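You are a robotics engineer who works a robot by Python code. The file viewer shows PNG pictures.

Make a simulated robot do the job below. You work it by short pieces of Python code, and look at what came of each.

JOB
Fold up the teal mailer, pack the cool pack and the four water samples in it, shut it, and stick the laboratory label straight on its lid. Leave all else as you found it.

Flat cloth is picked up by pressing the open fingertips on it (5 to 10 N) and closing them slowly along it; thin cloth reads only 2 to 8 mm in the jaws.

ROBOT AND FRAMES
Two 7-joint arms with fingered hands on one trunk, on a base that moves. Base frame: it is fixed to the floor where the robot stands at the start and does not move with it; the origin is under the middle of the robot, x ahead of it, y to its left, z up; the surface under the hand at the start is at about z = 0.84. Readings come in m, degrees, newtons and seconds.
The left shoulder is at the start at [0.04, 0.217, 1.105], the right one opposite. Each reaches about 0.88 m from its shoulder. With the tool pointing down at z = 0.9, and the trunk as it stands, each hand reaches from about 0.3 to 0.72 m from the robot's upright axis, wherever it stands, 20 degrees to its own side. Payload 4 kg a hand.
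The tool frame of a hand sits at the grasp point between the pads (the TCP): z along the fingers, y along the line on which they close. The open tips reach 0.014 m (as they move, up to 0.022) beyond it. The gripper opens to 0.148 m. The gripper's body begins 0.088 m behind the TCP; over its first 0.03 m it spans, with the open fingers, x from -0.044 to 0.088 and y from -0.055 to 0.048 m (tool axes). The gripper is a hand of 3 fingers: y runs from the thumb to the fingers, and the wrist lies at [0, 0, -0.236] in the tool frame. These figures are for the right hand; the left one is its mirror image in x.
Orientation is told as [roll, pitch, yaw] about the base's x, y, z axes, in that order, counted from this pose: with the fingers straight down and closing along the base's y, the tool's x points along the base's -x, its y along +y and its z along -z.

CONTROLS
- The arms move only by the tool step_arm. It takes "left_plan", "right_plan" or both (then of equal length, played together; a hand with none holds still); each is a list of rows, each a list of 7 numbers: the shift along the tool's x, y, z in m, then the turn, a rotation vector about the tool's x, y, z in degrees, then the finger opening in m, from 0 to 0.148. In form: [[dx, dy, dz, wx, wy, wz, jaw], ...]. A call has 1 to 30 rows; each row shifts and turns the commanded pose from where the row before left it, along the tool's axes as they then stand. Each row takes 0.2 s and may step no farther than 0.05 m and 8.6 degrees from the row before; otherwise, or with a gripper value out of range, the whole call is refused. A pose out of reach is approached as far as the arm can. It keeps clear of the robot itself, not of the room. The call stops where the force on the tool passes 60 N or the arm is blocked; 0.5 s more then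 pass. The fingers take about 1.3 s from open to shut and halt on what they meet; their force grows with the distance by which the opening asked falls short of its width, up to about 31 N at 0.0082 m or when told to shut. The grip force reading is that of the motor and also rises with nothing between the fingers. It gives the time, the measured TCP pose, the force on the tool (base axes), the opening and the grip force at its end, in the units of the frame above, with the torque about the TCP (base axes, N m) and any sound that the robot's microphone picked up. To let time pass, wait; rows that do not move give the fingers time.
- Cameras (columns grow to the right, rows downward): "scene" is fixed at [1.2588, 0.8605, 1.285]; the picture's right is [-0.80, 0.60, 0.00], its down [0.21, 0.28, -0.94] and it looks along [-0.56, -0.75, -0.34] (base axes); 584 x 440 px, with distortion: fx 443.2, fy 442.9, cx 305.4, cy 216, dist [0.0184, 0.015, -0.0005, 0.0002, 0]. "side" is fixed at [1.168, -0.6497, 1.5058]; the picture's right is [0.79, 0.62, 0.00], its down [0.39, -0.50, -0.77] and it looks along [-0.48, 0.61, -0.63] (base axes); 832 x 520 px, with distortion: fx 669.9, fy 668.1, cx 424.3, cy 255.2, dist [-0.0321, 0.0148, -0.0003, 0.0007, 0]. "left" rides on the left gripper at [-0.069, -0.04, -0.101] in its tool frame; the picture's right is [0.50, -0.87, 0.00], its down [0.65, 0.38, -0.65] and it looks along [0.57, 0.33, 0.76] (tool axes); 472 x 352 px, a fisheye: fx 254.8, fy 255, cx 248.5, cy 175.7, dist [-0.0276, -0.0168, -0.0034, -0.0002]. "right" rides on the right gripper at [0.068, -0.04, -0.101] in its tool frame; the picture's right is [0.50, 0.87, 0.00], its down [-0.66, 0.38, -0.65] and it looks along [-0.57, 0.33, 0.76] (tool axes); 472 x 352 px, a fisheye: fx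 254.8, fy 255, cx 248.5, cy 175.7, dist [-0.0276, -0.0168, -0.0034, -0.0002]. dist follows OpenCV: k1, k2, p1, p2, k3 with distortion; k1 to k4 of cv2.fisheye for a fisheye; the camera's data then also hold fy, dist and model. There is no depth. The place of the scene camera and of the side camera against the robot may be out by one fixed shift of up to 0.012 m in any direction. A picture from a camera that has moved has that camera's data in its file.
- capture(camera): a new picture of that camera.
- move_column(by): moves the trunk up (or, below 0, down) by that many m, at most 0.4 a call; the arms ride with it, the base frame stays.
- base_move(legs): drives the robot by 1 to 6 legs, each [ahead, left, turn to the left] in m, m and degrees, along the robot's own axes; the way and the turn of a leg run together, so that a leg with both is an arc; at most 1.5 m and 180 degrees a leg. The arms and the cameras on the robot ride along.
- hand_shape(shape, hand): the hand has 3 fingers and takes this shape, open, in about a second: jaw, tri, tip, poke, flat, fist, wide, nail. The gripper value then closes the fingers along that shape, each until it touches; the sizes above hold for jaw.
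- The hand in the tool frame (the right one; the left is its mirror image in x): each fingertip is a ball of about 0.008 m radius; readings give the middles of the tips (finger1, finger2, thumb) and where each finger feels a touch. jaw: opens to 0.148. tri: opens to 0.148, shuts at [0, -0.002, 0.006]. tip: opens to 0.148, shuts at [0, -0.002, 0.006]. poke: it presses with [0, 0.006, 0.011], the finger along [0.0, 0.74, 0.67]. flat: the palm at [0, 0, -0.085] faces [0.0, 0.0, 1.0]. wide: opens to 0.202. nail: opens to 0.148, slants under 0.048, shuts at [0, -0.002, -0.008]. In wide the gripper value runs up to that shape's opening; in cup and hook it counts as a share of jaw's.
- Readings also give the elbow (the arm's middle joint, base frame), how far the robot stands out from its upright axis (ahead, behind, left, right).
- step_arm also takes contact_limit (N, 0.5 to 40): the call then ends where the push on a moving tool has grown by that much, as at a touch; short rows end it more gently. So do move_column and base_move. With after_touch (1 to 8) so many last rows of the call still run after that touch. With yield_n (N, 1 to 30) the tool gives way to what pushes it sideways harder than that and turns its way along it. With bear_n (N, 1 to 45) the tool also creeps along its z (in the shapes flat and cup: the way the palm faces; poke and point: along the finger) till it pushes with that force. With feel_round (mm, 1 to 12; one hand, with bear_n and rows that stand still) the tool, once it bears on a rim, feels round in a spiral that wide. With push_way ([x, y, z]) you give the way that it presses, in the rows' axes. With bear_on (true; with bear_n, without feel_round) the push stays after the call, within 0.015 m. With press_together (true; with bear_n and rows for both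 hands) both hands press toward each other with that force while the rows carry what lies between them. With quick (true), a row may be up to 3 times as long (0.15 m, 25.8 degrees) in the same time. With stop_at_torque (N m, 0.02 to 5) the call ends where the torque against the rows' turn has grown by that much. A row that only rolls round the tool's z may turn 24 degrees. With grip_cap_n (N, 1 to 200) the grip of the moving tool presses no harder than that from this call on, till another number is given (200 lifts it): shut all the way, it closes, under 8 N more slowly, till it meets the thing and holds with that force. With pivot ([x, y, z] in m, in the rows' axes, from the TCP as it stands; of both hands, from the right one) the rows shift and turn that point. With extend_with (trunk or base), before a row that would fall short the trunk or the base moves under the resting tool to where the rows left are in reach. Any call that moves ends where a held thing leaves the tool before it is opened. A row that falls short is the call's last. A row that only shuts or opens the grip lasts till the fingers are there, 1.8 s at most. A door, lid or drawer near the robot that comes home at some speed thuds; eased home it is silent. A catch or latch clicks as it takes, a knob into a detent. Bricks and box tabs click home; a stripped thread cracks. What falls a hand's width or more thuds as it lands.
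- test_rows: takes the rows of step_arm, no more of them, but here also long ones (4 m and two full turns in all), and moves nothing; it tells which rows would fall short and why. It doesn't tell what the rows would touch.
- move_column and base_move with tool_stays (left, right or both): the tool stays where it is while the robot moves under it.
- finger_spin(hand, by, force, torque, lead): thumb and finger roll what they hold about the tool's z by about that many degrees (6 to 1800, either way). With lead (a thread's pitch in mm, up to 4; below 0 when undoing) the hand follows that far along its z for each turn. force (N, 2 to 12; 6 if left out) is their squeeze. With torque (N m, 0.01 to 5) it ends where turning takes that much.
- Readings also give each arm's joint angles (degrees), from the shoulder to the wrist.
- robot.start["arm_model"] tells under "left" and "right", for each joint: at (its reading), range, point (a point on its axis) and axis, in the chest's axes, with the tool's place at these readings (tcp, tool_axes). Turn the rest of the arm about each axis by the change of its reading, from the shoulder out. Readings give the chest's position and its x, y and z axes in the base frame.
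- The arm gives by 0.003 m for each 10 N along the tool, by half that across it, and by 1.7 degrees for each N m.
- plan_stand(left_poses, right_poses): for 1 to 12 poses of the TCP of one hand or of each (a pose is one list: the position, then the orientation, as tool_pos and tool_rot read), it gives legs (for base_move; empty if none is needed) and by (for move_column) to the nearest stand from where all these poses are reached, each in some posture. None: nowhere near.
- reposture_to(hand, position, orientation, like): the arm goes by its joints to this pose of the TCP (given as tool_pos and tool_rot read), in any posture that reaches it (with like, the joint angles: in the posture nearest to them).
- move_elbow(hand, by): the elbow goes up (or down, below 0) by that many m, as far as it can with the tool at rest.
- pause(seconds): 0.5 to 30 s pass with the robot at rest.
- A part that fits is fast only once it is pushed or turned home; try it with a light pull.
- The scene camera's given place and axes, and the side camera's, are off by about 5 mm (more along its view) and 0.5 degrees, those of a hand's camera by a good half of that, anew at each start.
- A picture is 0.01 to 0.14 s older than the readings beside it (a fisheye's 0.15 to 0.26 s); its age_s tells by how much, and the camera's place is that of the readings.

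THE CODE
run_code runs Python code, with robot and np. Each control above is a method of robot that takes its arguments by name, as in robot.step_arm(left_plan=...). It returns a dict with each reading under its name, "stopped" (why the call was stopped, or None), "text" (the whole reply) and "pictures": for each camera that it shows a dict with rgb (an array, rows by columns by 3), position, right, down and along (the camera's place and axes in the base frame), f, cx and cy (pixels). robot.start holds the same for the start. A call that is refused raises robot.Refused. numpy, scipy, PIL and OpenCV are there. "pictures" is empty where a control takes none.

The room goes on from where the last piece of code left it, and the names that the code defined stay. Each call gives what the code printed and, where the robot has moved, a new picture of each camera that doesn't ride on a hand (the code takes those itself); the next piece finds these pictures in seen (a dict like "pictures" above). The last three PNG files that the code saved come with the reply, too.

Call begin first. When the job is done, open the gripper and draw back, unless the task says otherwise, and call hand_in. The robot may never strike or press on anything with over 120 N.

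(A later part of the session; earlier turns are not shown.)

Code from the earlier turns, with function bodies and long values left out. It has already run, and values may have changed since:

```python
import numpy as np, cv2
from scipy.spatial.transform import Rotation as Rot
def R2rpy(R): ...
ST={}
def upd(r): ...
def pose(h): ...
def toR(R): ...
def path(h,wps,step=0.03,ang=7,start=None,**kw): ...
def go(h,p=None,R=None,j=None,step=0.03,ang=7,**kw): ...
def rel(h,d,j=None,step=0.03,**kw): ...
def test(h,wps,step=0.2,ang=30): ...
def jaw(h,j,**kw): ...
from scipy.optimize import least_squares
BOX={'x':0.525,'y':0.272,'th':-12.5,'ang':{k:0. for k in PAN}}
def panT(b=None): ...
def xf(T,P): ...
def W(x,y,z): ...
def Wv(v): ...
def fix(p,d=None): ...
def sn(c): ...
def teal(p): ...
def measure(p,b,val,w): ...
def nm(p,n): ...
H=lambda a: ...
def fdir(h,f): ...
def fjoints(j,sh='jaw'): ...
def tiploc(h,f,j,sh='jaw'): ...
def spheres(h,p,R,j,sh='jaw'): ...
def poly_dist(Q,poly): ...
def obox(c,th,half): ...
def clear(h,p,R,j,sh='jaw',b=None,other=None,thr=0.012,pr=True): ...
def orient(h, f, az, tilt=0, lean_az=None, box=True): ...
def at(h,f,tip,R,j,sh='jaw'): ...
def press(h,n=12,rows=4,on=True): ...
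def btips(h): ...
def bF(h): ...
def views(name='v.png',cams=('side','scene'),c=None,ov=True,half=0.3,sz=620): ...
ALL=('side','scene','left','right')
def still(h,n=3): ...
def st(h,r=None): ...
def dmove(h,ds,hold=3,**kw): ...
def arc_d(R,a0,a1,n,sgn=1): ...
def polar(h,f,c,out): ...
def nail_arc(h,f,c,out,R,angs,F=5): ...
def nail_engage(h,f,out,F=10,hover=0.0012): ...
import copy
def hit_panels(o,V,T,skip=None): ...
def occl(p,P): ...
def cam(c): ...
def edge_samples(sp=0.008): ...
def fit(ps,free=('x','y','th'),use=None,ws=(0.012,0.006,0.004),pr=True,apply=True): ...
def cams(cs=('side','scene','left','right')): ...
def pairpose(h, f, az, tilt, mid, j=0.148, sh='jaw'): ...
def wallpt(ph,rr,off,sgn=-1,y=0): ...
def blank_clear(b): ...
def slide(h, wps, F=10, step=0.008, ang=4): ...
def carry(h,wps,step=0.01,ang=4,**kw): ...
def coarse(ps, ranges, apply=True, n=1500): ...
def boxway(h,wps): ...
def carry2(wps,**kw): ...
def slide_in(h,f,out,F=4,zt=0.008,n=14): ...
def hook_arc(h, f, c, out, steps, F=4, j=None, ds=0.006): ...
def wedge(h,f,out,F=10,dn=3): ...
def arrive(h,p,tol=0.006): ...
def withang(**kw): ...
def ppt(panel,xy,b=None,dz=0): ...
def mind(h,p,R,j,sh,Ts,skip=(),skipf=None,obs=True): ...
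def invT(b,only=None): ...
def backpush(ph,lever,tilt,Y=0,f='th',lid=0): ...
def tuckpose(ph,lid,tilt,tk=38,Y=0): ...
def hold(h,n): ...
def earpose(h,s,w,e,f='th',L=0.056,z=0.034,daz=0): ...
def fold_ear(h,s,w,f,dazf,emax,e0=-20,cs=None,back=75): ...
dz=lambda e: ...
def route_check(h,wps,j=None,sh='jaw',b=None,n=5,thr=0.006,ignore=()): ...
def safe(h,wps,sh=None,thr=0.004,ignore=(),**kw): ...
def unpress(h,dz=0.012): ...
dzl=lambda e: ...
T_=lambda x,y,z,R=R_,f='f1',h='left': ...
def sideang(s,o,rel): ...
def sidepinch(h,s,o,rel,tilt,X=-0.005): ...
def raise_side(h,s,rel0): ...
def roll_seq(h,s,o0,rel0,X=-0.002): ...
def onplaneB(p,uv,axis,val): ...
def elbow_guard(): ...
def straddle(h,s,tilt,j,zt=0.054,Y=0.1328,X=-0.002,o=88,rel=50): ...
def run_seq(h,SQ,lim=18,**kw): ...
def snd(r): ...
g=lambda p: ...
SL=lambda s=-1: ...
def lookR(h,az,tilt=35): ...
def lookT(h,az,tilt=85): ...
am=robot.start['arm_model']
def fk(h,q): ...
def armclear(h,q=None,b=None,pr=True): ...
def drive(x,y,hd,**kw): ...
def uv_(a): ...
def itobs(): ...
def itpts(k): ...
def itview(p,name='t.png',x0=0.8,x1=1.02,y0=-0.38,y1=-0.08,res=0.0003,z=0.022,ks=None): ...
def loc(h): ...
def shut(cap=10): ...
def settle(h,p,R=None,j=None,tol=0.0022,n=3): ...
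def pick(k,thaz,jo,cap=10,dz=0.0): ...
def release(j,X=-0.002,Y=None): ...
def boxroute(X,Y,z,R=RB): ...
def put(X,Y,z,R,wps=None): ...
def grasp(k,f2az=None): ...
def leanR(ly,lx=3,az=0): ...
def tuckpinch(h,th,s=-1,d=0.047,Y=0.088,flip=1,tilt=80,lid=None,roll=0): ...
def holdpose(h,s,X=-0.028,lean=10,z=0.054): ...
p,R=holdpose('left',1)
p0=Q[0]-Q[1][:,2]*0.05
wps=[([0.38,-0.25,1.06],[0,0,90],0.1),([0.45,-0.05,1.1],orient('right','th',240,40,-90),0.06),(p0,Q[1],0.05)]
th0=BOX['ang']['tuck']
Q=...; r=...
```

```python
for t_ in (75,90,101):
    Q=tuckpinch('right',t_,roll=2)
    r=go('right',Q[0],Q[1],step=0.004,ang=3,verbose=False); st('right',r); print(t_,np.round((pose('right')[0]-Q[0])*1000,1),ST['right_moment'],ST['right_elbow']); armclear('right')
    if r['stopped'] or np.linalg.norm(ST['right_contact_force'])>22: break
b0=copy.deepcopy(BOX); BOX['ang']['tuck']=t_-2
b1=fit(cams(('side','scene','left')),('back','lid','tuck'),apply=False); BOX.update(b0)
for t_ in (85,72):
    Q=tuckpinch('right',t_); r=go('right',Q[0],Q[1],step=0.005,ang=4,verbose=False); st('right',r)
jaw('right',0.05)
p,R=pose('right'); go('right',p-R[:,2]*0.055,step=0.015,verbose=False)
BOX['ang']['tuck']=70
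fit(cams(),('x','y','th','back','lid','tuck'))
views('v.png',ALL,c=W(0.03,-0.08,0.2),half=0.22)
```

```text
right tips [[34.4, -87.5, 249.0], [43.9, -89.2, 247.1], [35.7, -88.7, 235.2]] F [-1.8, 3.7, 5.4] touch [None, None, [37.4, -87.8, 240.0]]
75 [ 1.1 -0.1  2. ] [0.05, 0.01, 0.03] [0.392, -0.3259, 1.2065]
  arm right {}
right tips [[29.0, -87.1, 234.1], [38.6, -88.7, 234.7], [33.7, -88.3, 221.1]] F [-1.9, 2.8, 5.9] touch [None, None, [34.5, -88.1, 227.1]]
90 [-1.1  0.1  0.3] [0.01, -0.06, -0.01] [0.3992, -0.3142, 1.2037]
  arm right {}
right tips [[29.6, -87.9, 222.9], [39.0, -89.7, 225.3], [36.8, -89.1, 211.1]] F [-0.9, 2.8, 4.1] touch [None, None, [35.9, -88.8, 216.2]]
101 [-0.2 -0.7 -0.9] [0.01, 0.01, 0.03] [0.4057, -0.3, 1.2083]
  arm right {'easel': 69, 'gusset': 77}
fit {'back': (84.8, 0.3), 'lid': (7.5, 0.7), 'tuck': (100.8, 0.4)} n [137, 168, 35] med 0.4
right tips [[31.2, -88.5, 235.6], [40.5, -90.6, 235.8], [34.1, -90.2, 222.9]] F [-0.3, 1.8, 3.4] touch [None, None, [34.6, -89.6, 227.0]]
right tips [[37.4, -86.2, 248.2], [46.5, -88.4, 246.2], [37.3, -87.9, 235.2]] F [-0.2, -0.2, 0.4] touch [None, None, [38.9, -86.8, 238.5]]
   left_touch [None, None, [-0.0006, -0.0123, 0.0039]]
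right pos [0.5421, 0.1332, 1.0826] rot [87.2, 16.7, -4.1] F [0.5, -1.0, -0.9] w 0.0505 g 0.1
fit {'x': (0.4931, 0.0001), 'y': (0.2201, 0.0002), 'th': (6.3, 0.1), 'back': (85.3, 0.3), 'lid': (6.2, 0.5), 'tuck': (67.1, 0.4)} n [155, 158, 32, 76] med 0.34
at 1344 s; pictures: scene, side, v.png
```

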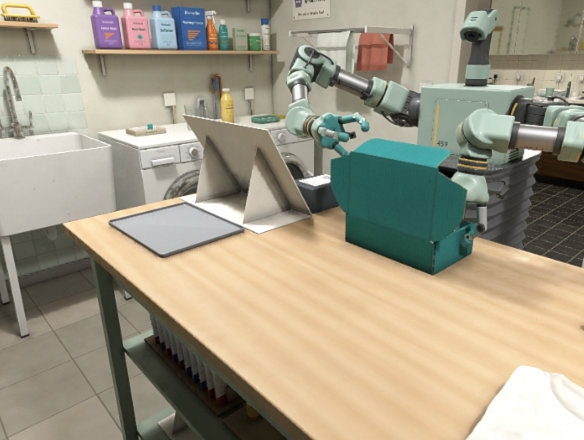

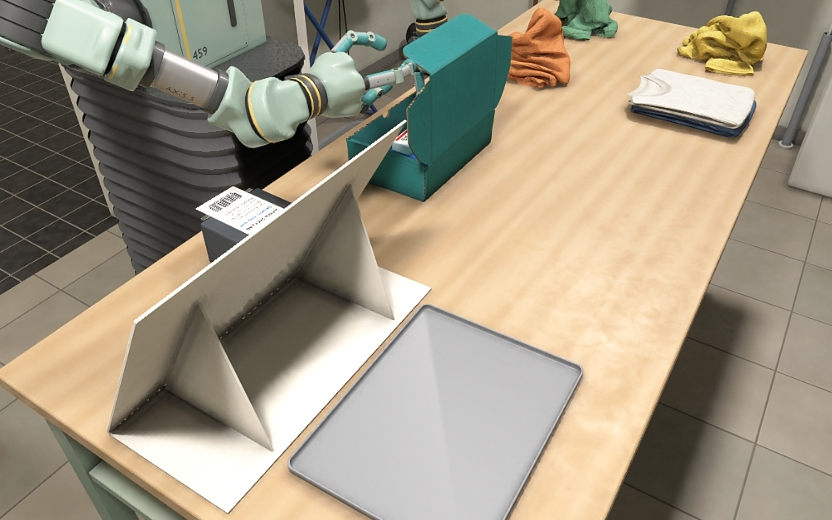

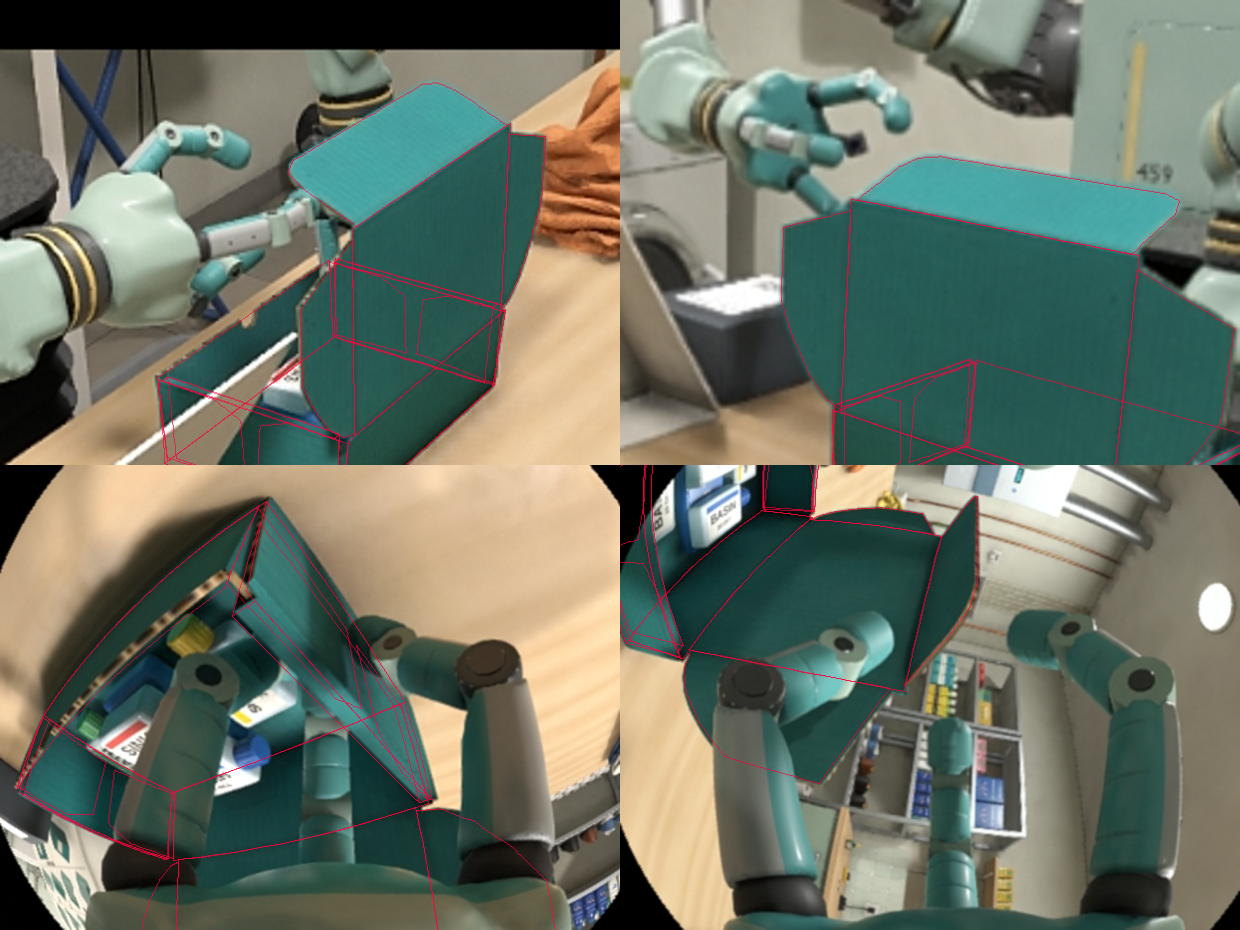

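```python
def dustpinch(h,s,ph,lead=0,tilt=72,d=0.046,up=0.095,flip=1):
    k='dustL' if s>0 else 'dustR'; b=withang(**{k:ph}); T=panT(b)[k]; c=xf(T,[0.152+up,s*(0.1115+d),0])[0]
    T2=panT(withang(**{k:ph+lead}))[k]; eu=T2[:3,0]; eo=s*T2[:3,1]; n=-T2[:3,2]
    z=-(eu*np.cos(np.radians(tilt))+eo*np.sin(np.radians(tilt))); y=n*flip; R=np.stack([np.cross(y,z),y,z],1)
    return c-R@np.array([0,-0.002,0.005]),R,b
for tilt in (60,75):
    Q=[dustpinch('right',-1,ph,ld,tilt) for ph,ld in ((0,0),(10,10),(35,14),(55,14),(72,10))]
    for p,R,b in Q: print(np.round(p,3),R2rpy(R).round(),end=''); clear('right',p,R,0.01,b=b,thr=0.025)
    test('right',[(Q[0][0]-Q[0][1][:,2]*0.04,Q[0][1])]+[q[:2] for q in Q])
```

```text
[0.595 0.069 1.011] [  3.  60. -81.]  clear dustR:-3(f1d) easel:18(palm)
[0.586 0.068 1.011] [   3.   60. -101.]  clear dustR:-4(f2d)
[0.564 0.074 1.01 ] [   2.   61. -131.]  clear dustR:-4(f2d)
[0.55  0.084 1.01 ] [   1.   61. -152.]  clear dustR:-4(f2d)
[0.542 0.096 1.01 ] [   0.   61. -165.]  clear dustR:-4(f2d)
right test: right hand would fall short: row 6, 7, 8 (row 6: joint 1, 7 at its end (1 is at the shoulder); short by 0.004 m and 5.0 degrees; another posture of the arm reaches the last pose; with extend_with the robot looks for a place from which the rows are in reach)
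right fingertips at the last pose, as now bent (base frame): [[0.564, 0.085, 1.032], [0.538, 0.079, 0.982], [0.539, 0.13, 1.006]]
[0.595 0.068 1.01 ] [  6.  75. -78.]  clear dustR:-3(f1d) easel:-0(wrist)
[0.586 0.067 1.009] [  5.  75. -98.]  clear dustR:-3(f2d)
[0.564 0.073 1.009] [   4.   76. -129.]  clear dustR:-3(f2d)
[0.55  0.084 1.009] [   2.   76. -151.]  clear dustR:-3(f2d)
[0.542 0.096 1.008] [   1.   76. -165.]  clear dustR:-3(f2d)
right test: right hand would fall short: row 4, 7, 8 (row 4: joint 1, 2 at its end (1 is at the shoulder); short by 0.017 m and 0.0 degrees; another posture of the arm reaches the last pose; with extend_with the robot looks for a place from which the rows are in reach)
right fingertips at the last pose, as now bent (base frame): [[0.557, 0.083, 1.035], [0.544, 0.08, 0.98], [0.538, 0.13, 1.006]]
at 1344 s; pictures: scene, side
```

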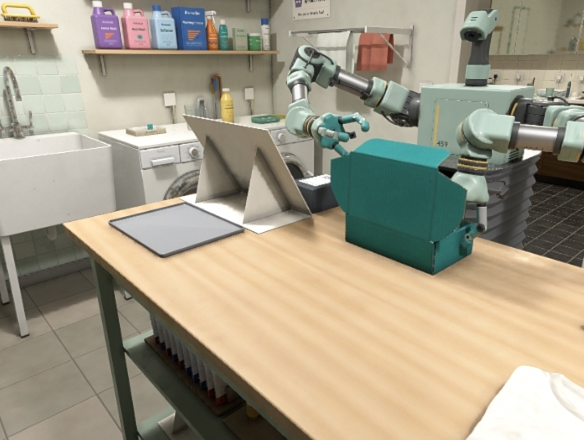

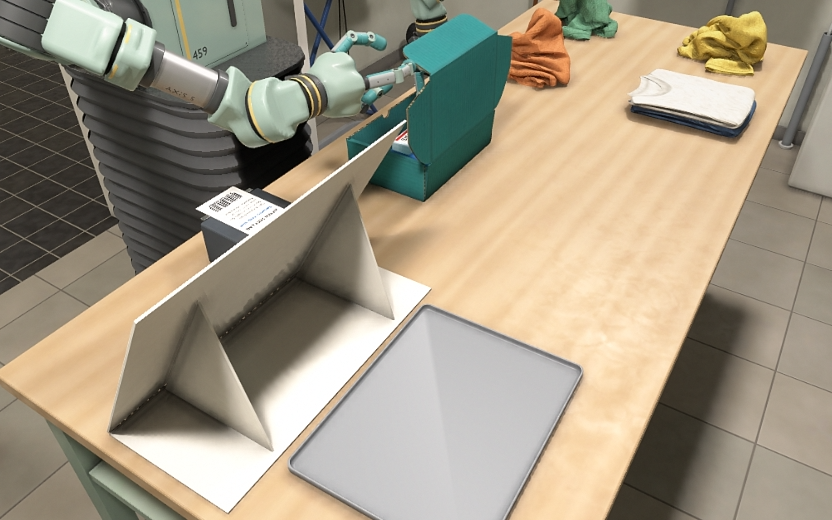

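```python
safe('right',[([0.45,-0.05,1.1],orient('right','th',240,40,-90),0.06),([0.36,-0.28,1.08],[0,0,60],0.06),([0.30,-0.40,1.08],[0,0,40],0.06)]); print(ST['right_joint angles'],ST['right_elbow'])
try:
    r=upd(robot.reposture_to(hand='right',position=[0.34,-0.36,1.08],orientation=[0,0,20],like=[125,60,-100,120,-110,120,60])); print(r['stopped'],ST['right_joint angles'],ST['right_elbow'],ST['right_tool_pos'])
except robot.Refused as e: print('refused',e)
st('left')
for tilt in (40,52):
  for flip in (1,-1):
    Q=[dustpinch('right',-1,ph,ld,tilt,flip=flip) for ph,ld in ((0,6),(10,12),(35,14),(55,14),(72,10))]
    print(tilt,flip)
    for p,R,b in Q: clear('right',p,R,0.01,b=b,thr=0.02)
    pre=[([0.42,-0.15,1.1],[0,0,-20 if flip==1 else 90])]
    test('right',pre+[(Q[0][0]-Q[0][1][:,2]*0.05,Q[0][1])]+[q[:2] for q in Q])
```

```text
route 
[34.1, 127.0, -20.5, 117.8, -91.5, 112.3, 31.2] [0.0294, -0.4606, 1.295]
None [22.4, 113.4, 1.7, 118.3, -102.6, 125.6, 60.4] [0.1, -0.4893, 1.2513] [0.3416, -0.3605, 1.0807]
left tips [[-26.6, 112.2, 43.3], [-17.4, 110.8, 45.8], [-21.7, 130.8, 46.0]] F [-1.9, 0.0, 11.0] touch None
40 1
  clear dustR:-4(f2d)
  clear dustR:-4(f2d)
  clear dustR:-5(f2d)
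  clear dustR:-5(f2d)
  clear dustR:-4(f2d)
right test: right hand would fall short: row 5, 6, 7, 8, 9, 10 (row 5: joint 2, 7 at its end (1 is at the shoulder); short by 0.073 m and 22.0 degrees; another posture of the arm reaches the last pose; with extend_with the robot looks for a place from which the rows are in reach)
right fingertips at the last pose, as now bent (base frame): [[0.573, 0.087, 1.03], [0.525, 0.075, 0.986], [0.534, 0.136, 1.008]]
40 -1
  clear dustR:-4(f2d) easel:2(cam)
  clear dustR:-5(f2d)
  clear tuck:16(f2p) dustR:-5(f2d)
  clear tuck:6(f2p) dustR:-5(f2d)
  clear tuck:-0(f2p) dustR:-4(f2d)
right test: right hand would fall short: row 9, 10 (row 9: joint 1, 2 at its end (1 is at the shoulder); short by 0.011 m and 12.0 degrees; another posture of the arm reaches the last pose; with extend_with the robot looks for a place from which the rows are in reach)
right fingertips at the last pose, as now bent (base frame): [[0.514, 0.115, 0.986], [0.562, 0.128, 1.03], [0.552, 0.066, 1.008]]
52 1
  clear dustR:-3(f2d)
  clear dustR:-4(f2d)
  clear dustR:-4(f2d)
  clear dustR:-4(f2d)
  clear dustR:-4(f2d)
right test: right hand would fall short: row 6, 7, 8, 9, 10 (row 6: joint 2, 7 at its end (1 is at the shoulder); short by 0.029 m and 0.0 degrees; another posture of the arm reaches the last pose; with extend_with the robot looks for a place from which the rows are in reach)
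right fingertips at the last pose, as now bent (base frame): [[0.568, 0.086, 1.034], [0.53, 0.076, 0.981], [0.535, 0.136, 1.008]]
52 -1
  clear dustR:-4(f2d) easel:-11(cam)
  clear dustR:-4(f2d)
  clear dustR:-5(f2d)
  clear tuck:14(f2p) dustR:-5(f2d)
  clear tuck:10(f2p) dustR:-4(f2d)
right test: right hand would fall short: row 8, 9, 10 (row 8: joint 2 at its end (1 is at the shoulder); short by 0.015 m and 19.0 degrees; another posture of the arm reaches the last pose; with extend_with the robot looks for a place from which the rows are in reach)
right fingertips at the last pose, as now bent (base frame): [[0.519, 0.117, 0.981], [0.557, 0.126, 1.034], [0.553, 0.066, 1.008]]
at 1352 s; pictures: scene, side
```

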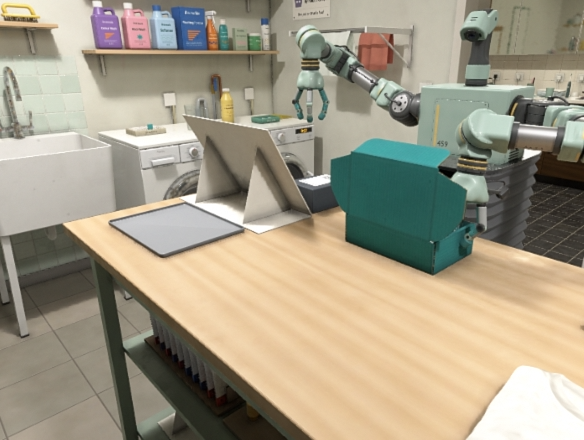

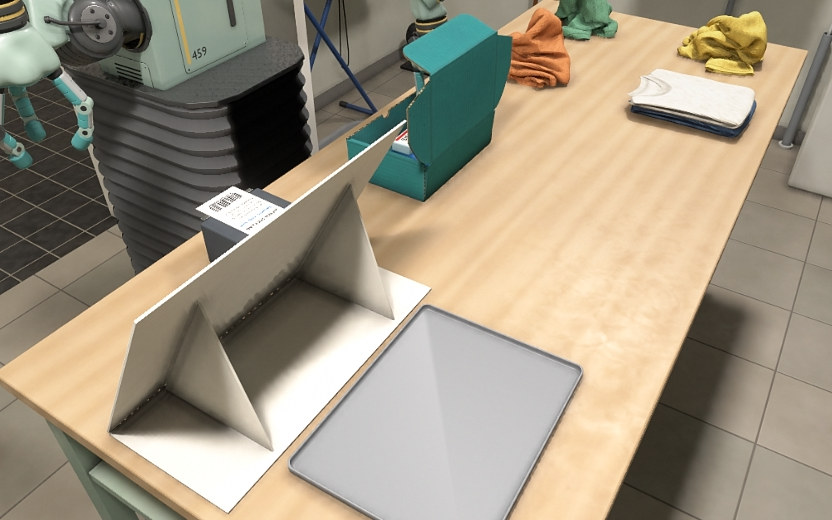

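```python
def ik(h,p,R,q0,w=0.002):
    R=toR(R); rg=np.array(am[h]['range']); q0=np.clip(np.array(q0,float),rg[:,0]+6,rg[:,1]-6)
    def f(q):
        P,t,Rt=fk(h,q); return np.r_[(t-p)*100,Rot.from_matrix(Rt@R.T).as_rotvec()*20,(q-q0)*w]
    s=least_squares(f,q0,bounds=(rg[:,0]+3,rg[:,1]-3)); return np.round(s.x,1),round(float(np.linalg.norm(s.fun[:6])),3)
pt=np.array([0.43,-0.22,1.06]); q,e=ik('right',pt,[0,0,20],am['right']['at']); print(q,e,fk('right',q)[0][3])
go('right',pt,[0,0,20]); print(ST['right_joint angles'],ST['right_elbow'])
q1=np.array(ST['right_joint angles'])
for t in np.linspace(0,1,6):
    P,tc,Rt=fk('right',q1*(1-t)+q*t); print(np.round(tc,3),np.round(P[3],2))
```

```text
[ 117.8   62.9  -87.9  115.5 -119.1  138.8   81.1] 0.0 [ 0.2921 -0.442   1.1969]
   left_touch [None, None, [0.0003, -0.0117, 0.0036]]
right pos [0.43, -0.2182, 1.059] rot [0.2, -0.3, 20.4] F [0.3, -0.3, 0.2] w 0.0596 g 0.1
[-21.4, 127.4, 36.5, 116.4, -85.3, 99.4, 89.5] [0.2283, -0.4157, 1.3138]
[ 0.423 -0.218  1.063] [ 0.23 -0.42  1.31]
[ 0.391 -0.317  1.066] [ 0.14 -0.48  1.26]
[ 0.373 -0.339  1.027] [ 0.12 -0.51  1.17]
[ 0.387 -0.302  0.999] [ 0.16 -0.51  1.11]
[ 0.413 -0.248  1.01 ] [ 0.24 -0.48  1.12]
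[ 0.43  -0.22   1.058] [ 0.29 -0.44  1.19]
at 1353 s; pictures: scene, side
```

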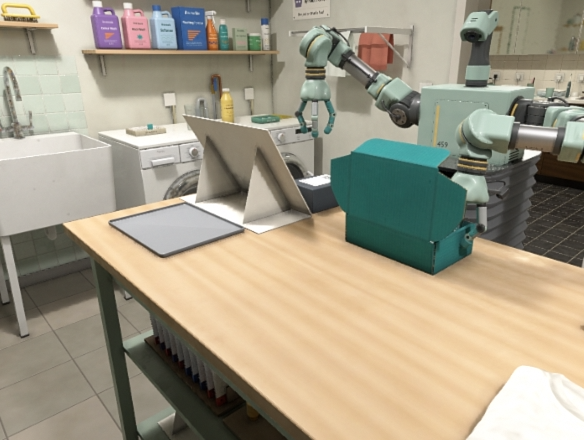

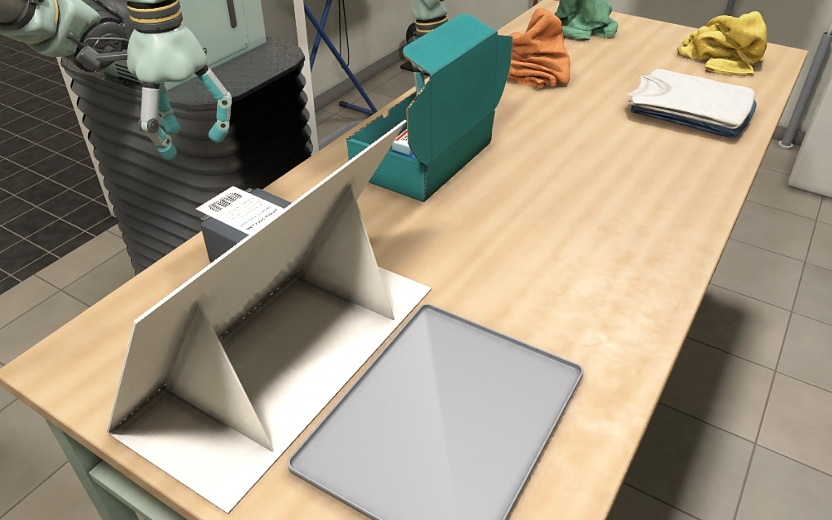

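```python
try:
    r=upd(robot.reposture_to(hand='right',position=[0.43,-0.22,1.07],orientation=[0,0,20],like=[float(v) for v in q])); print(r['stopped'],ST['right_joint angles'],ST['right_elbow'],ST['right_tool_pos'])
except robot.Refused as e: print('refused',e)
for tilt in (40,52):
  for flip in (1,-1):
    Q=[dustpinch('right',-1,ph,ld,tilt,flip=flip) for ph,ld in ((0,6),(10,12),(35,14),(55,14),(72,10))]
    print(tilt,flip)
    pre=[([0.45,-0.1,1.1],[0,0,-20 if flip==1 else 90])]
    test('right',pre+[(Q[0][0]-Q[0][1][:,2]*0.05,Q[0][1])]+[q_[:2] for q_ in Q])
```

```text
None [119.3, 62.7, -87.0, 115.3, -119.5, 141.4, 80.0] [0.2901, -0.4428, 1.2013] [0.4296, -0.2199, 1.0697]
40 1
right test: right hand would fall short: row 5, 6, 7, 8, 9, 10 (row 5: joint 5, 7 at its end (1 is at the shoulder); short by 0.009 m and 4.0 degrees; another posture of the arm reaches the last pose; with extend_with the robot looks for a place from which the rows are in reach)
right fingertips at the last pose, as now bent (base frame): [[0.575, 0.086, 1.028], [0.527, 0.073, 0.985], [0.537, 0.135, 1.006]]
40 -1
right test: every row is in reach
right fingertips at the last pose, as now bent (base frame): [[0.517, 0.114, 0.984], [0.564, 0.126, 1.028], [0.555, 0.065, 1.007]]
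52 1
right test: right hand would fall short: row 9, 10 (row 9: joint 7 at its end (1 is at the shoulder); short by 0.011 m and 12.0 degrees; another posture of the arm reaches the last pose; with extend_with the robot looks for a place from which the rows are in reach)
right fingertips at the last pose, as now bent (base frame): [[0.57, 0.085, 1.033], [0.532, 0.075, 0.98], [0.537, 0.135, 1.006]]
52 -1
right test: every row is in reach
right fingertips at the last pose, as now bent (base frame): [[0.522, 0.115, 0.98], [0.56, 0.125, 1.033], [0.555, 0.065, 1.007]]
at 1360 s; pictures: scene, side
```

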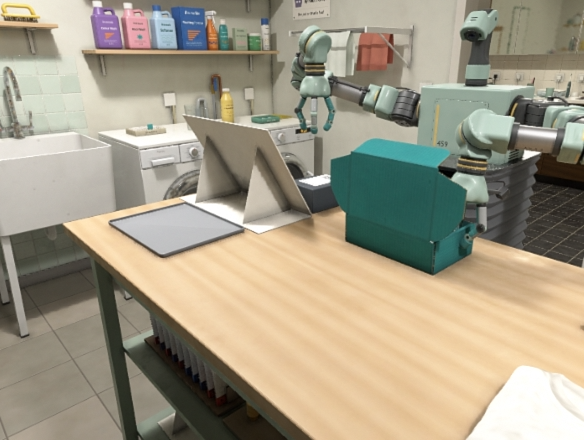

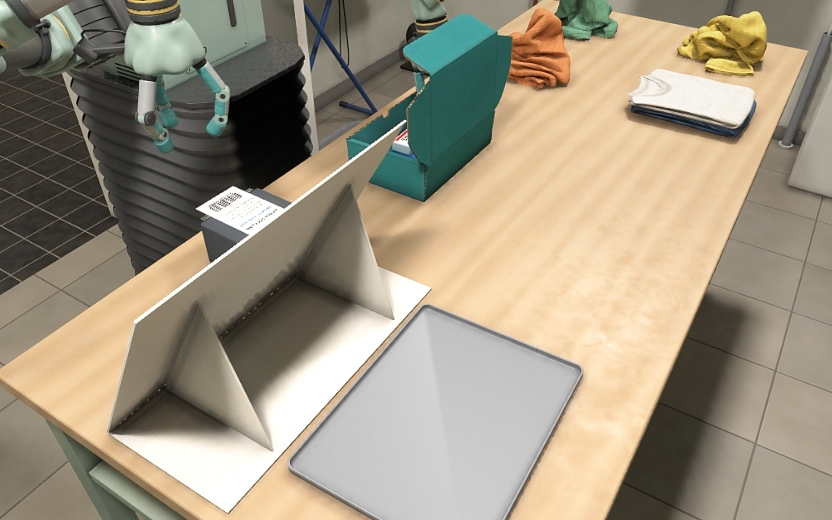

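```python
def dustpinch(h,s,ph,lead=0,tilt=50,d=0.046,up=0.095,k=0):
    nm_='dustL' if s>0 else 'dustR'; b=withang(**{nm_:ph}); T=panT(b)[nm_]; c=xf(T,[0.152+up,s*(0.1115+d),0])[0]
    T2=panT(withang(**{nm_:ph+lead}))[nm_]; eu=T2[:3,0]; eo=s*T2[:3,1]; n=-T2[:3,2]
    z=-(eu*np.cos(np.radians(tilt))+eo*np.sin(np.radians(tilt))); R=np.stack([np.cross(n,z),n,z],1)
    R=R@Rot.from_euler('z',60*k,degrees=True).as_matrix()
    return c+n*0.002*(1 if k%2==0 else -1)-z*0.005,R,b
for k in (-1,-2,2):
    Q=[dustpinch('right',-1,ph,ld,50,k=k) for ph,ld in ((0,6),(10,12),(35,14),(55,14),(72,10))]
    print('k',k,R2rpy(Q[0][1]).round())
    for p,R,b in Q: clear('right',p,R,0.01,b=b,thr=0.03)
    pre=[([0.45,-0.1,1.1],[0,0,{-1:0,-2:36,2:130}[k]])]
    test('right',pre+[(Q[0][0]-Q[0][1][:,2]*0.05,Q[0][1])]+[q_[:2] for q_ in Q])
```

```text
k -1 [ 47.  21. -20.]
  clear lid:29(f1d) dustR:-4(f1d)
  clear lid:28(f1d) dustR:-4(f1d)
  clear lid:28(f1d) tuck:23(f1p) dustR:-5(f1d)
  clear lid:28(f1d) tuck:13(f1p) dustR:-5(f1d)
  clear lid:28(f1d) tuck:9(f1p) dustR:-4(f1d)
right test: right hand would fall short: row 6, 7, 8 (row 6: joint 5, 7 at its end (1 is at the shoulder); short by 0.011 m and 13.0 degrees; another posture of the arm reaches the last pose; with extend_with the robot looks for a place from which the rows are in reach)
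right fingertips at the last pose, as now bent (base frame): [[0.56, 0.125, 1.032], [0.555, 0.065, 1.007], [0.521, 0.115, 0.981]]
k -2 [ 46. -24.  21.]
  clear dustR:-3(thd)
  clear dustR:-4(thd)
  clear dustR:-4(thd)
  clear dustR:-4(thd)
  clear dustR:-4(thd)
right test: right hand would fall short: row 7, 8 (row 7: joint 5, 7 at its end (1 is at the shoulder); short by 0.008 m and 8.0 degrees; another posture of the arm reaches the last pose; with extend_with the robot looks for a place from which the rows are in reach)
right fingertips at the last pose, as now bent (base frame): [[0.537, 0.135, 1.006], [0.571, 0.085, 1.032], [0.531, 0.074, 0.981]]
k 2 [-47. -21. 160.]
  clear dustR:-3(f1d)
  clear dustR:-4(f1d) easel:22(cam)
  clear dustR:-4(f1d)
  clear dustR:-4(f1d)
  clear dustR:-4(f1d)
right test: every row is in reach
right fingertips at the last pose, as now bent (base frame): [[0.531, 0.074, 0.981], [0.537, 0.135, 1.006], [0.571, 0.085, 1.032]]
at 1360 s; pictures: scene, side
```

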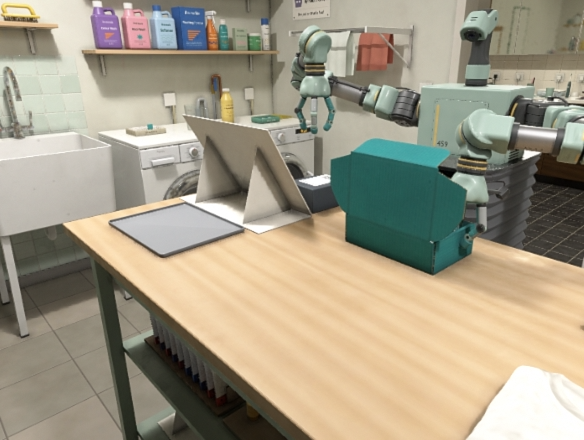

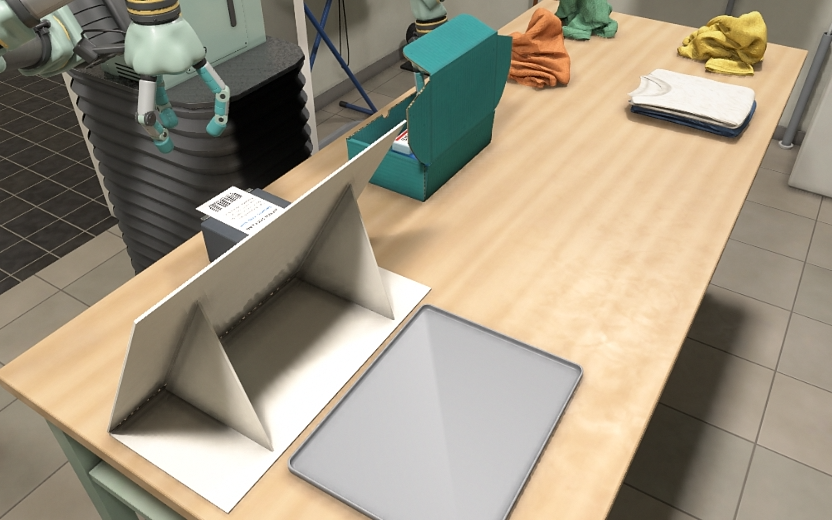

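```python
DS=((0,10),(10,14),(35,14),(55,14),(75,10),(95,0),(110,-8),(122,-14))
Q=[dustpinch('right',-1,ph,ld,50,k=2,up=0.088) for ph,ld in DS]
for (p,R,b),ds in zip(Q,DS): print(ds,end=''); clear('right',p,R,0.01,b=b,thr=0.03)
R0_=Q[0][1]
APP=[([0.43,-0.12,1.1],[0,0,90],0.06),([0.48,0.0,1.12],orient('right','f2',180,25,-130),0.05),(Q[0][0]+Wv([-0.005,-0.018,0.065]),R0_,0.04),(Q[0][0],R0_,0.04)]
route_check('right',APP,thr=-0.01)
for w in APP[2:]: clear('right',*w,thr=0.04)
test('right',[w[:2] for w in APP]+[q_[:2] for q_ in Q]);
```

```text
(0, 10)  clear dustR:-4(f1d) easel:26(cam)
(10, 14)  clear dustR:-4(f1d) easel:21(cam)
(35, 14)  clear dustR:-4(f1d)
(55, 14)  clear dustR:-4(f1d)
(75, 10)  clear dustR:-4(f1d)
(95, 0)  clear lid:30(thd) tuck:25(thp) dustR:-3(f1d)
(110, -8)  clear lid:28(thd) tuck:17(thp) dustR:-4(thd)
(122, -14)  clear lid:24(thd) tuck:13(thp) dustR:-5(thd)
  route dustR:3(f1d) easel:19(cam)
  clear dustR:12(f1d) easel:28(cam)
  clear lid:27(thd) dustR:3(f1d) easel:26(cam)
right test: every row is in reach
right fingertips at the last pose, as now bent (base frame): [[0.522, 0.122, 0.974], [0.554, 0.174, 1.0], [0.562, 0.114, 1.025]]
at 1360 s; pictures: scene, side
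```

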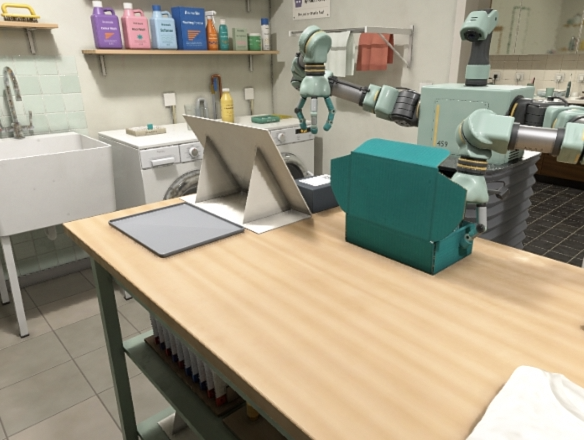

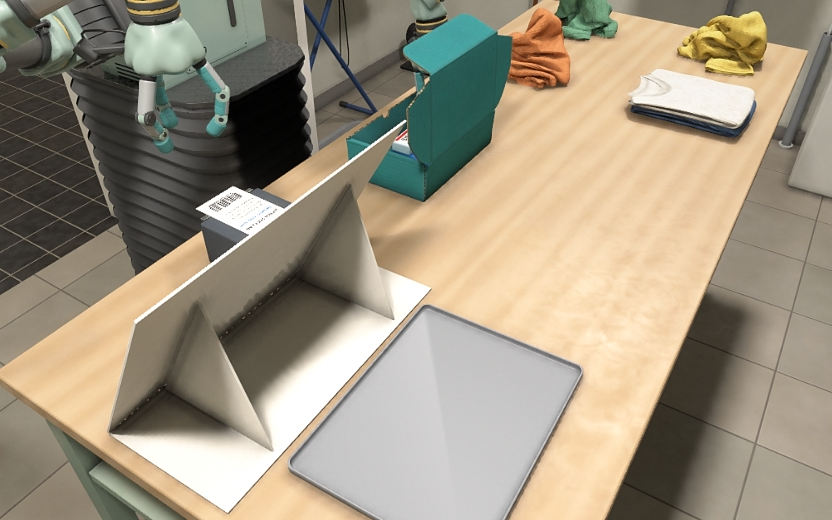

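```python
fit(cams(('side','scene')),('x','y','th','back','lid','tuck'))
DS=((0,10,42),(10,14,43),(35,14,47),(55,14,50),(75,10,50),(95,0,52),(110,-6,54),(121,-12,55))
Q=[dustpinch('right',-1,ph,ld,tl,k=2,up=0.088) for ph,ld,tl in DS]; R0_=Q[0][1]
APP=[([0.43,-0.12,1.1],[0,0,90],0.06),([0.48,0.0,1.12],orient('right','f2',180,25,-130),0.05),(Q[0][0]+Wv([-0.003,-0.012,0.068]),R0_,0.04),(Q[0][0],R0_,0.04)]
route_check('right',APP,thr=0.0); clear('right',*Q[1][:2],0.01,thr=0.05)
safe('right',APP[:3],thr=0.002); armclear('right'); print(ST['right_elbow'])
r=go('right',*APP[3],step=0.008,verbose=False,contact_limit=3); st('right',r); print(settle('right',Q[0][0],R0_))
views('v.png',ALL,c=W(0.06,-0.16,0.18),half=0.22)
```

```text
fit {'x': (0.4931, 0.0001), 'y': (0.22, 0.0002), 'th': (6.2, 0.1), 'back': (85.4, 0.3), 'lid': (5.8, 0.5), 'tuck': (66.5, 0.3)} n [166, 161] med 0.26
  route dustR:3(f1d)
  clear lid:31(thd) dustR:-8(thd) easel:29(cam)
  route dustR:13(f1d)
  arm right {}
[0.416, -0.3049, 1.1387]
right tips [[95.4, -177.1, 144.2], [57.6, -151.8, 161.1], [101.0, -141.1, 176.7]] F [0.7, -0.1, 0.6] touch None
[ 0.5 -0.2  0.6]
at 1369 s; pictures: scene, side, v.png
```

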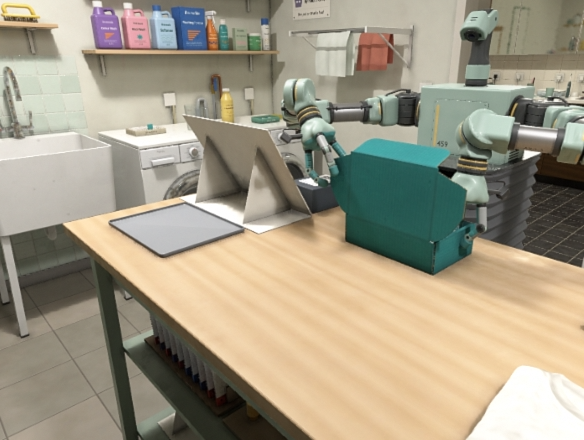

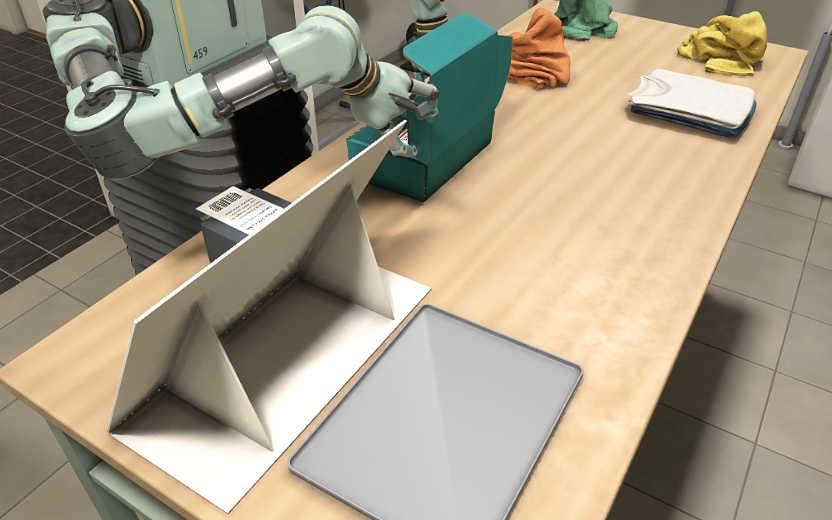

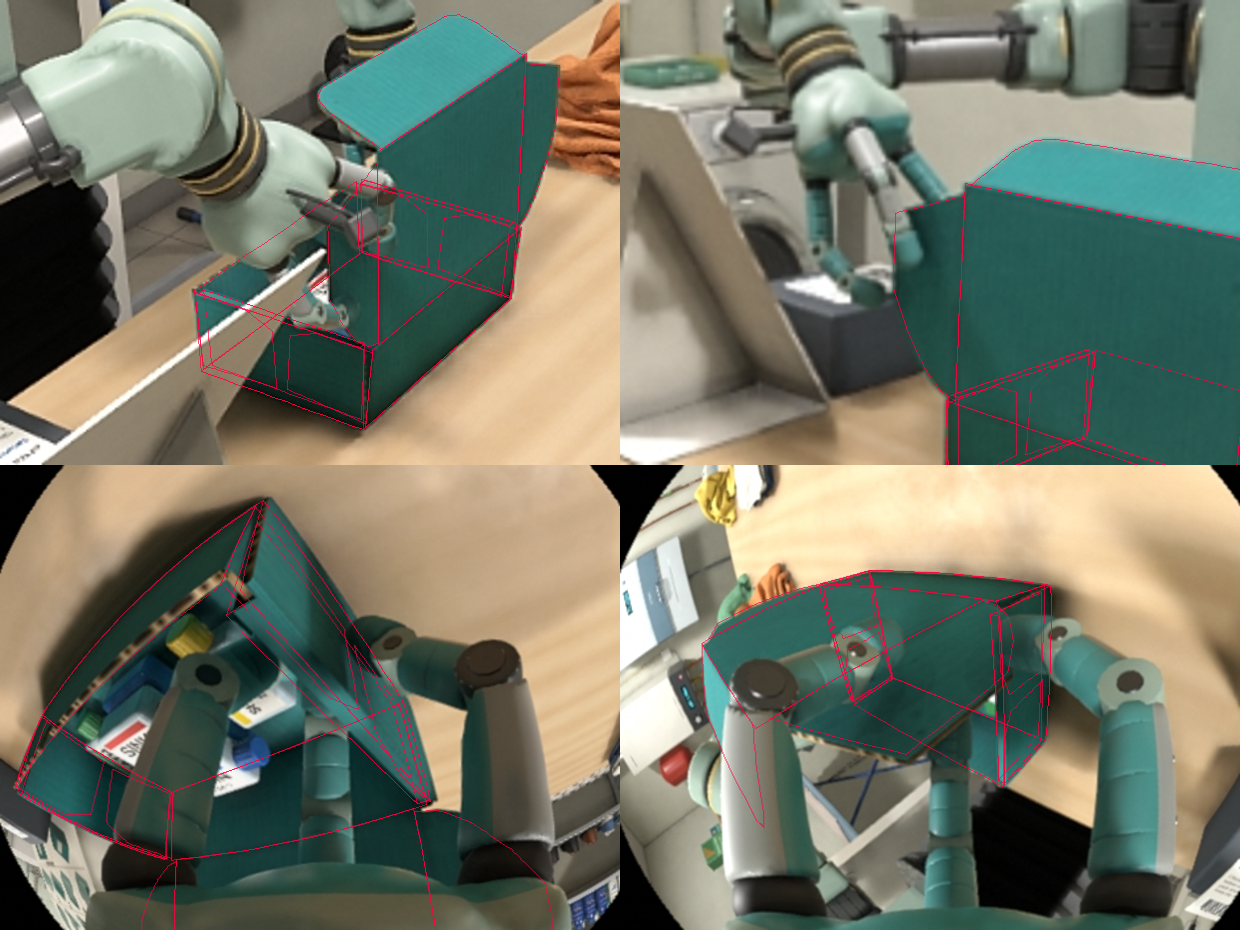

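```python
rel('right',Wv([0.001,0.002,0.001]),verbose=False)
r=jaw('right',0.0,grip_cap_n=20); st('right',r)
def dustrun(h,Q,DS,s):
    for (p,R,b),ds in zip(Q,DS):
        r=go(h,p,R,step=0.004,ang=3,verbose=False); print(ds,end=' '); st(h,r); armclear(h)
        if r['stopped'] and 'left the tool' not in r['stopped'] or np.linalg.norm(ST[h+'_contact_force'])>15: print('halt'); break
    k='dustL' if s>0 else 'dustR'; b0=copy.deepcopy(BOX); BOX['ang'][k]=ds[0]
    b1=fit(cams(),('x','y','th','back','lid',k),apply=False); BOX.update(b1)
    views('v.png',ALL,c=W(0.04,s*0.12,0.16),half=0.2); BOX.update(b0); BOX['ang'][k]=b1['ang'][k]
dustrun('right',Q[1:4],DS[1:4],-1)
```

```text
left_touch [None, None, [0.0007, -0.0117, 0.004]]
   right_touch [None, [-0.0044, 0.0021, 0.0057], None]
right pos [0.5951, 0.071, 1.0052] rot [-38.5, -18.6, 153.0] F [-0.7, 1.6, 0.0] w 0.0021 g 20.1
right tips [[89.0, -160.3, 158.6], [76.8, -153.2, 161.5], [90.2, -152.1, 165.6]] F [-0.5, 1.7, 0.0] touch [None, [81.4, -154.2, 161.7], None]
(10, 14, 43) right tips [[81.2, -160.5, 158.6], [67.9, -152.3, 159.3], [82.3, -153.7, 165.0]] F [-0.4, 3.5, 0.6] touch [None, [74.3, -153.7, 160.2], None]
  arm right {}
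(35, 14, 47) right tips [[59.6, -156.0, 160.7], [51.3, -144.1, 161.9], [63.2, -151.9, 167.7]] F [0.6, 1.4, -0.1] touch [None, [56.2, -145.8, 160.7], None]
  arm right {}
(55, 14, 50) right tips [[46.9, -146.6, 156.8], [43.3, -133.2, 158.5], [51.2, -144.2, 164.1]] F [-0.6, -1.8, 0.6] touch [None, [46.2, -135.9, 158.5], None]
  arm right {}
fit {'x': (0.4927, 0.0001), 'y': (0.2196, 0.0001), 'th': (5.7, 0.1), 'back': (85.2, 0.2), 'lid': (7.2, 0.4), 'dustR': (52.7, 3.3)} n [144, 160, 32, 108] med 0.29
at 1378 s; pictures: scene, side, v.png
```

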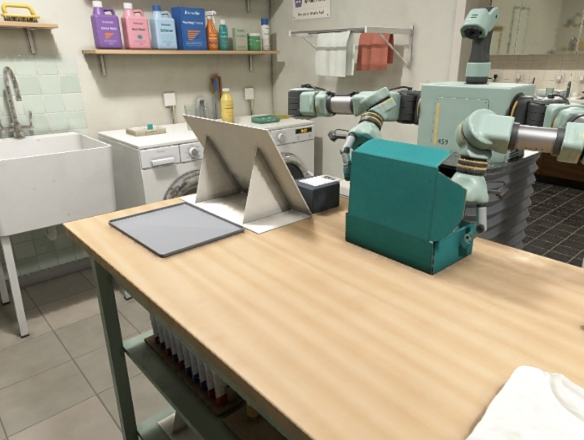

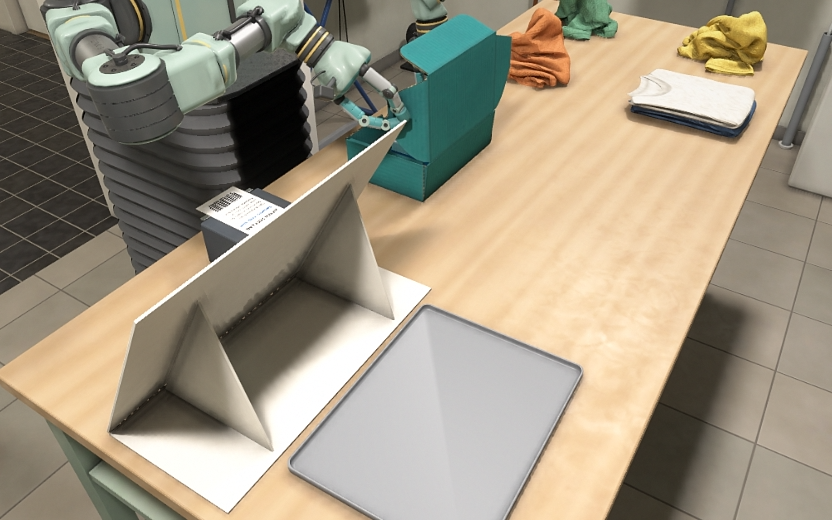

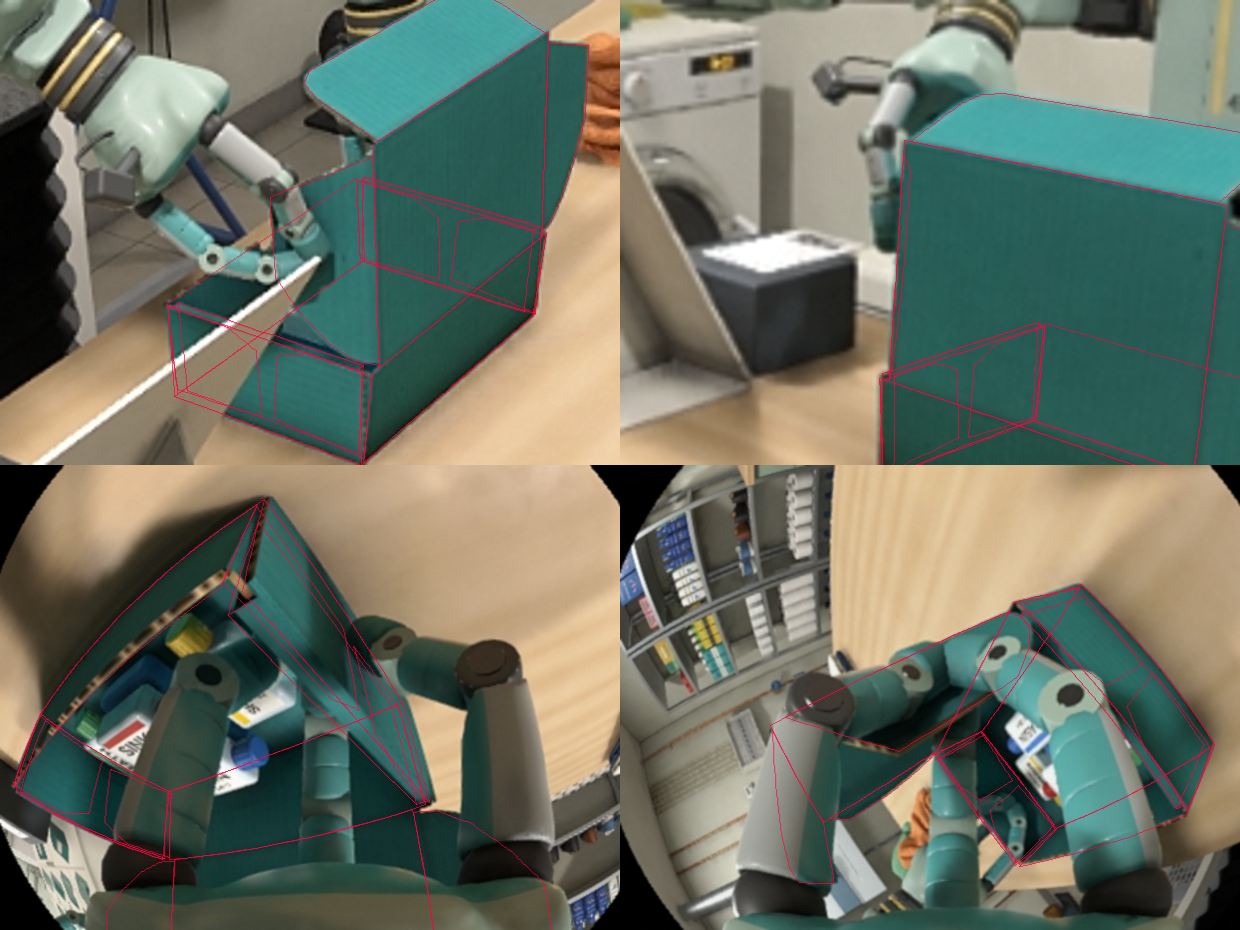

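```python
Q=[dustpinch('right',-1,ph,ld,tl,k=2,up=0.086) for ph,ld,tl in DS]
dustrun('right',Q[4:],DS[4:],-1); print(ST['right_elbow'],ST['right_joint angles'])
```

```text
(75, 10, 50) right tips [[35.6, -130.8, 154.7], [36.7, -117.9, 157.3], [41.2, -130.1, 161.8]] F [-0.2, -2.0, 1.6] touch [None, [38.2, -122.4, 157.5], [39.9, -126.7, 159.6]]
  arm right {}
(95, 0, 52) right tips [[36.5, -113.3, 156.8], [41.1, -100.0, 159.5], [42.1, -114.2, 164.6]] F [-0.8, -2.5, -0.3] touch [None, [41.2, -105.3, 158.8], [41.6, -110.3, 163.0]]
  arm right {}
(110, -6, 54) right tips [[35.6, -101.2, 155.8], [41.5, -89.9, 158.8], [40.1, -104.1, 163.8]] F [0.6, -3.9, -0.1] touch [None, [40.0, -94.2, 158.3], [40.6, -100.8, 162.8]]
  arm right {}
(121, -12, 55) right tips [[39.4, -91.6, 155.2], [46.2, -80.8, 158.2], [43.5, -94.8, 163.3]] F [0.3, -5.9, 1.4] touch [None, [45.2, -85.3, 157.9], [44.2, -90.6, 162.4]]
  arm right {}
fit {'x': (0.4959, 0.0001), 'y': (0.2234, 0.0001), 'th': (7.5, 0.1), 'back': (85.2, 0.3), 'lid': (9.4, 0.5), 'dustR': (121.0, 30.0)} n [154, 168, 12, 79] med 0.34
[0.392, -0.0503, 1.2837] [121.4, -5.7, -117.2, 110.0, -147.2, 110.4, 130.2]
at 1383 s; pictures: scene, side, v.png
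```

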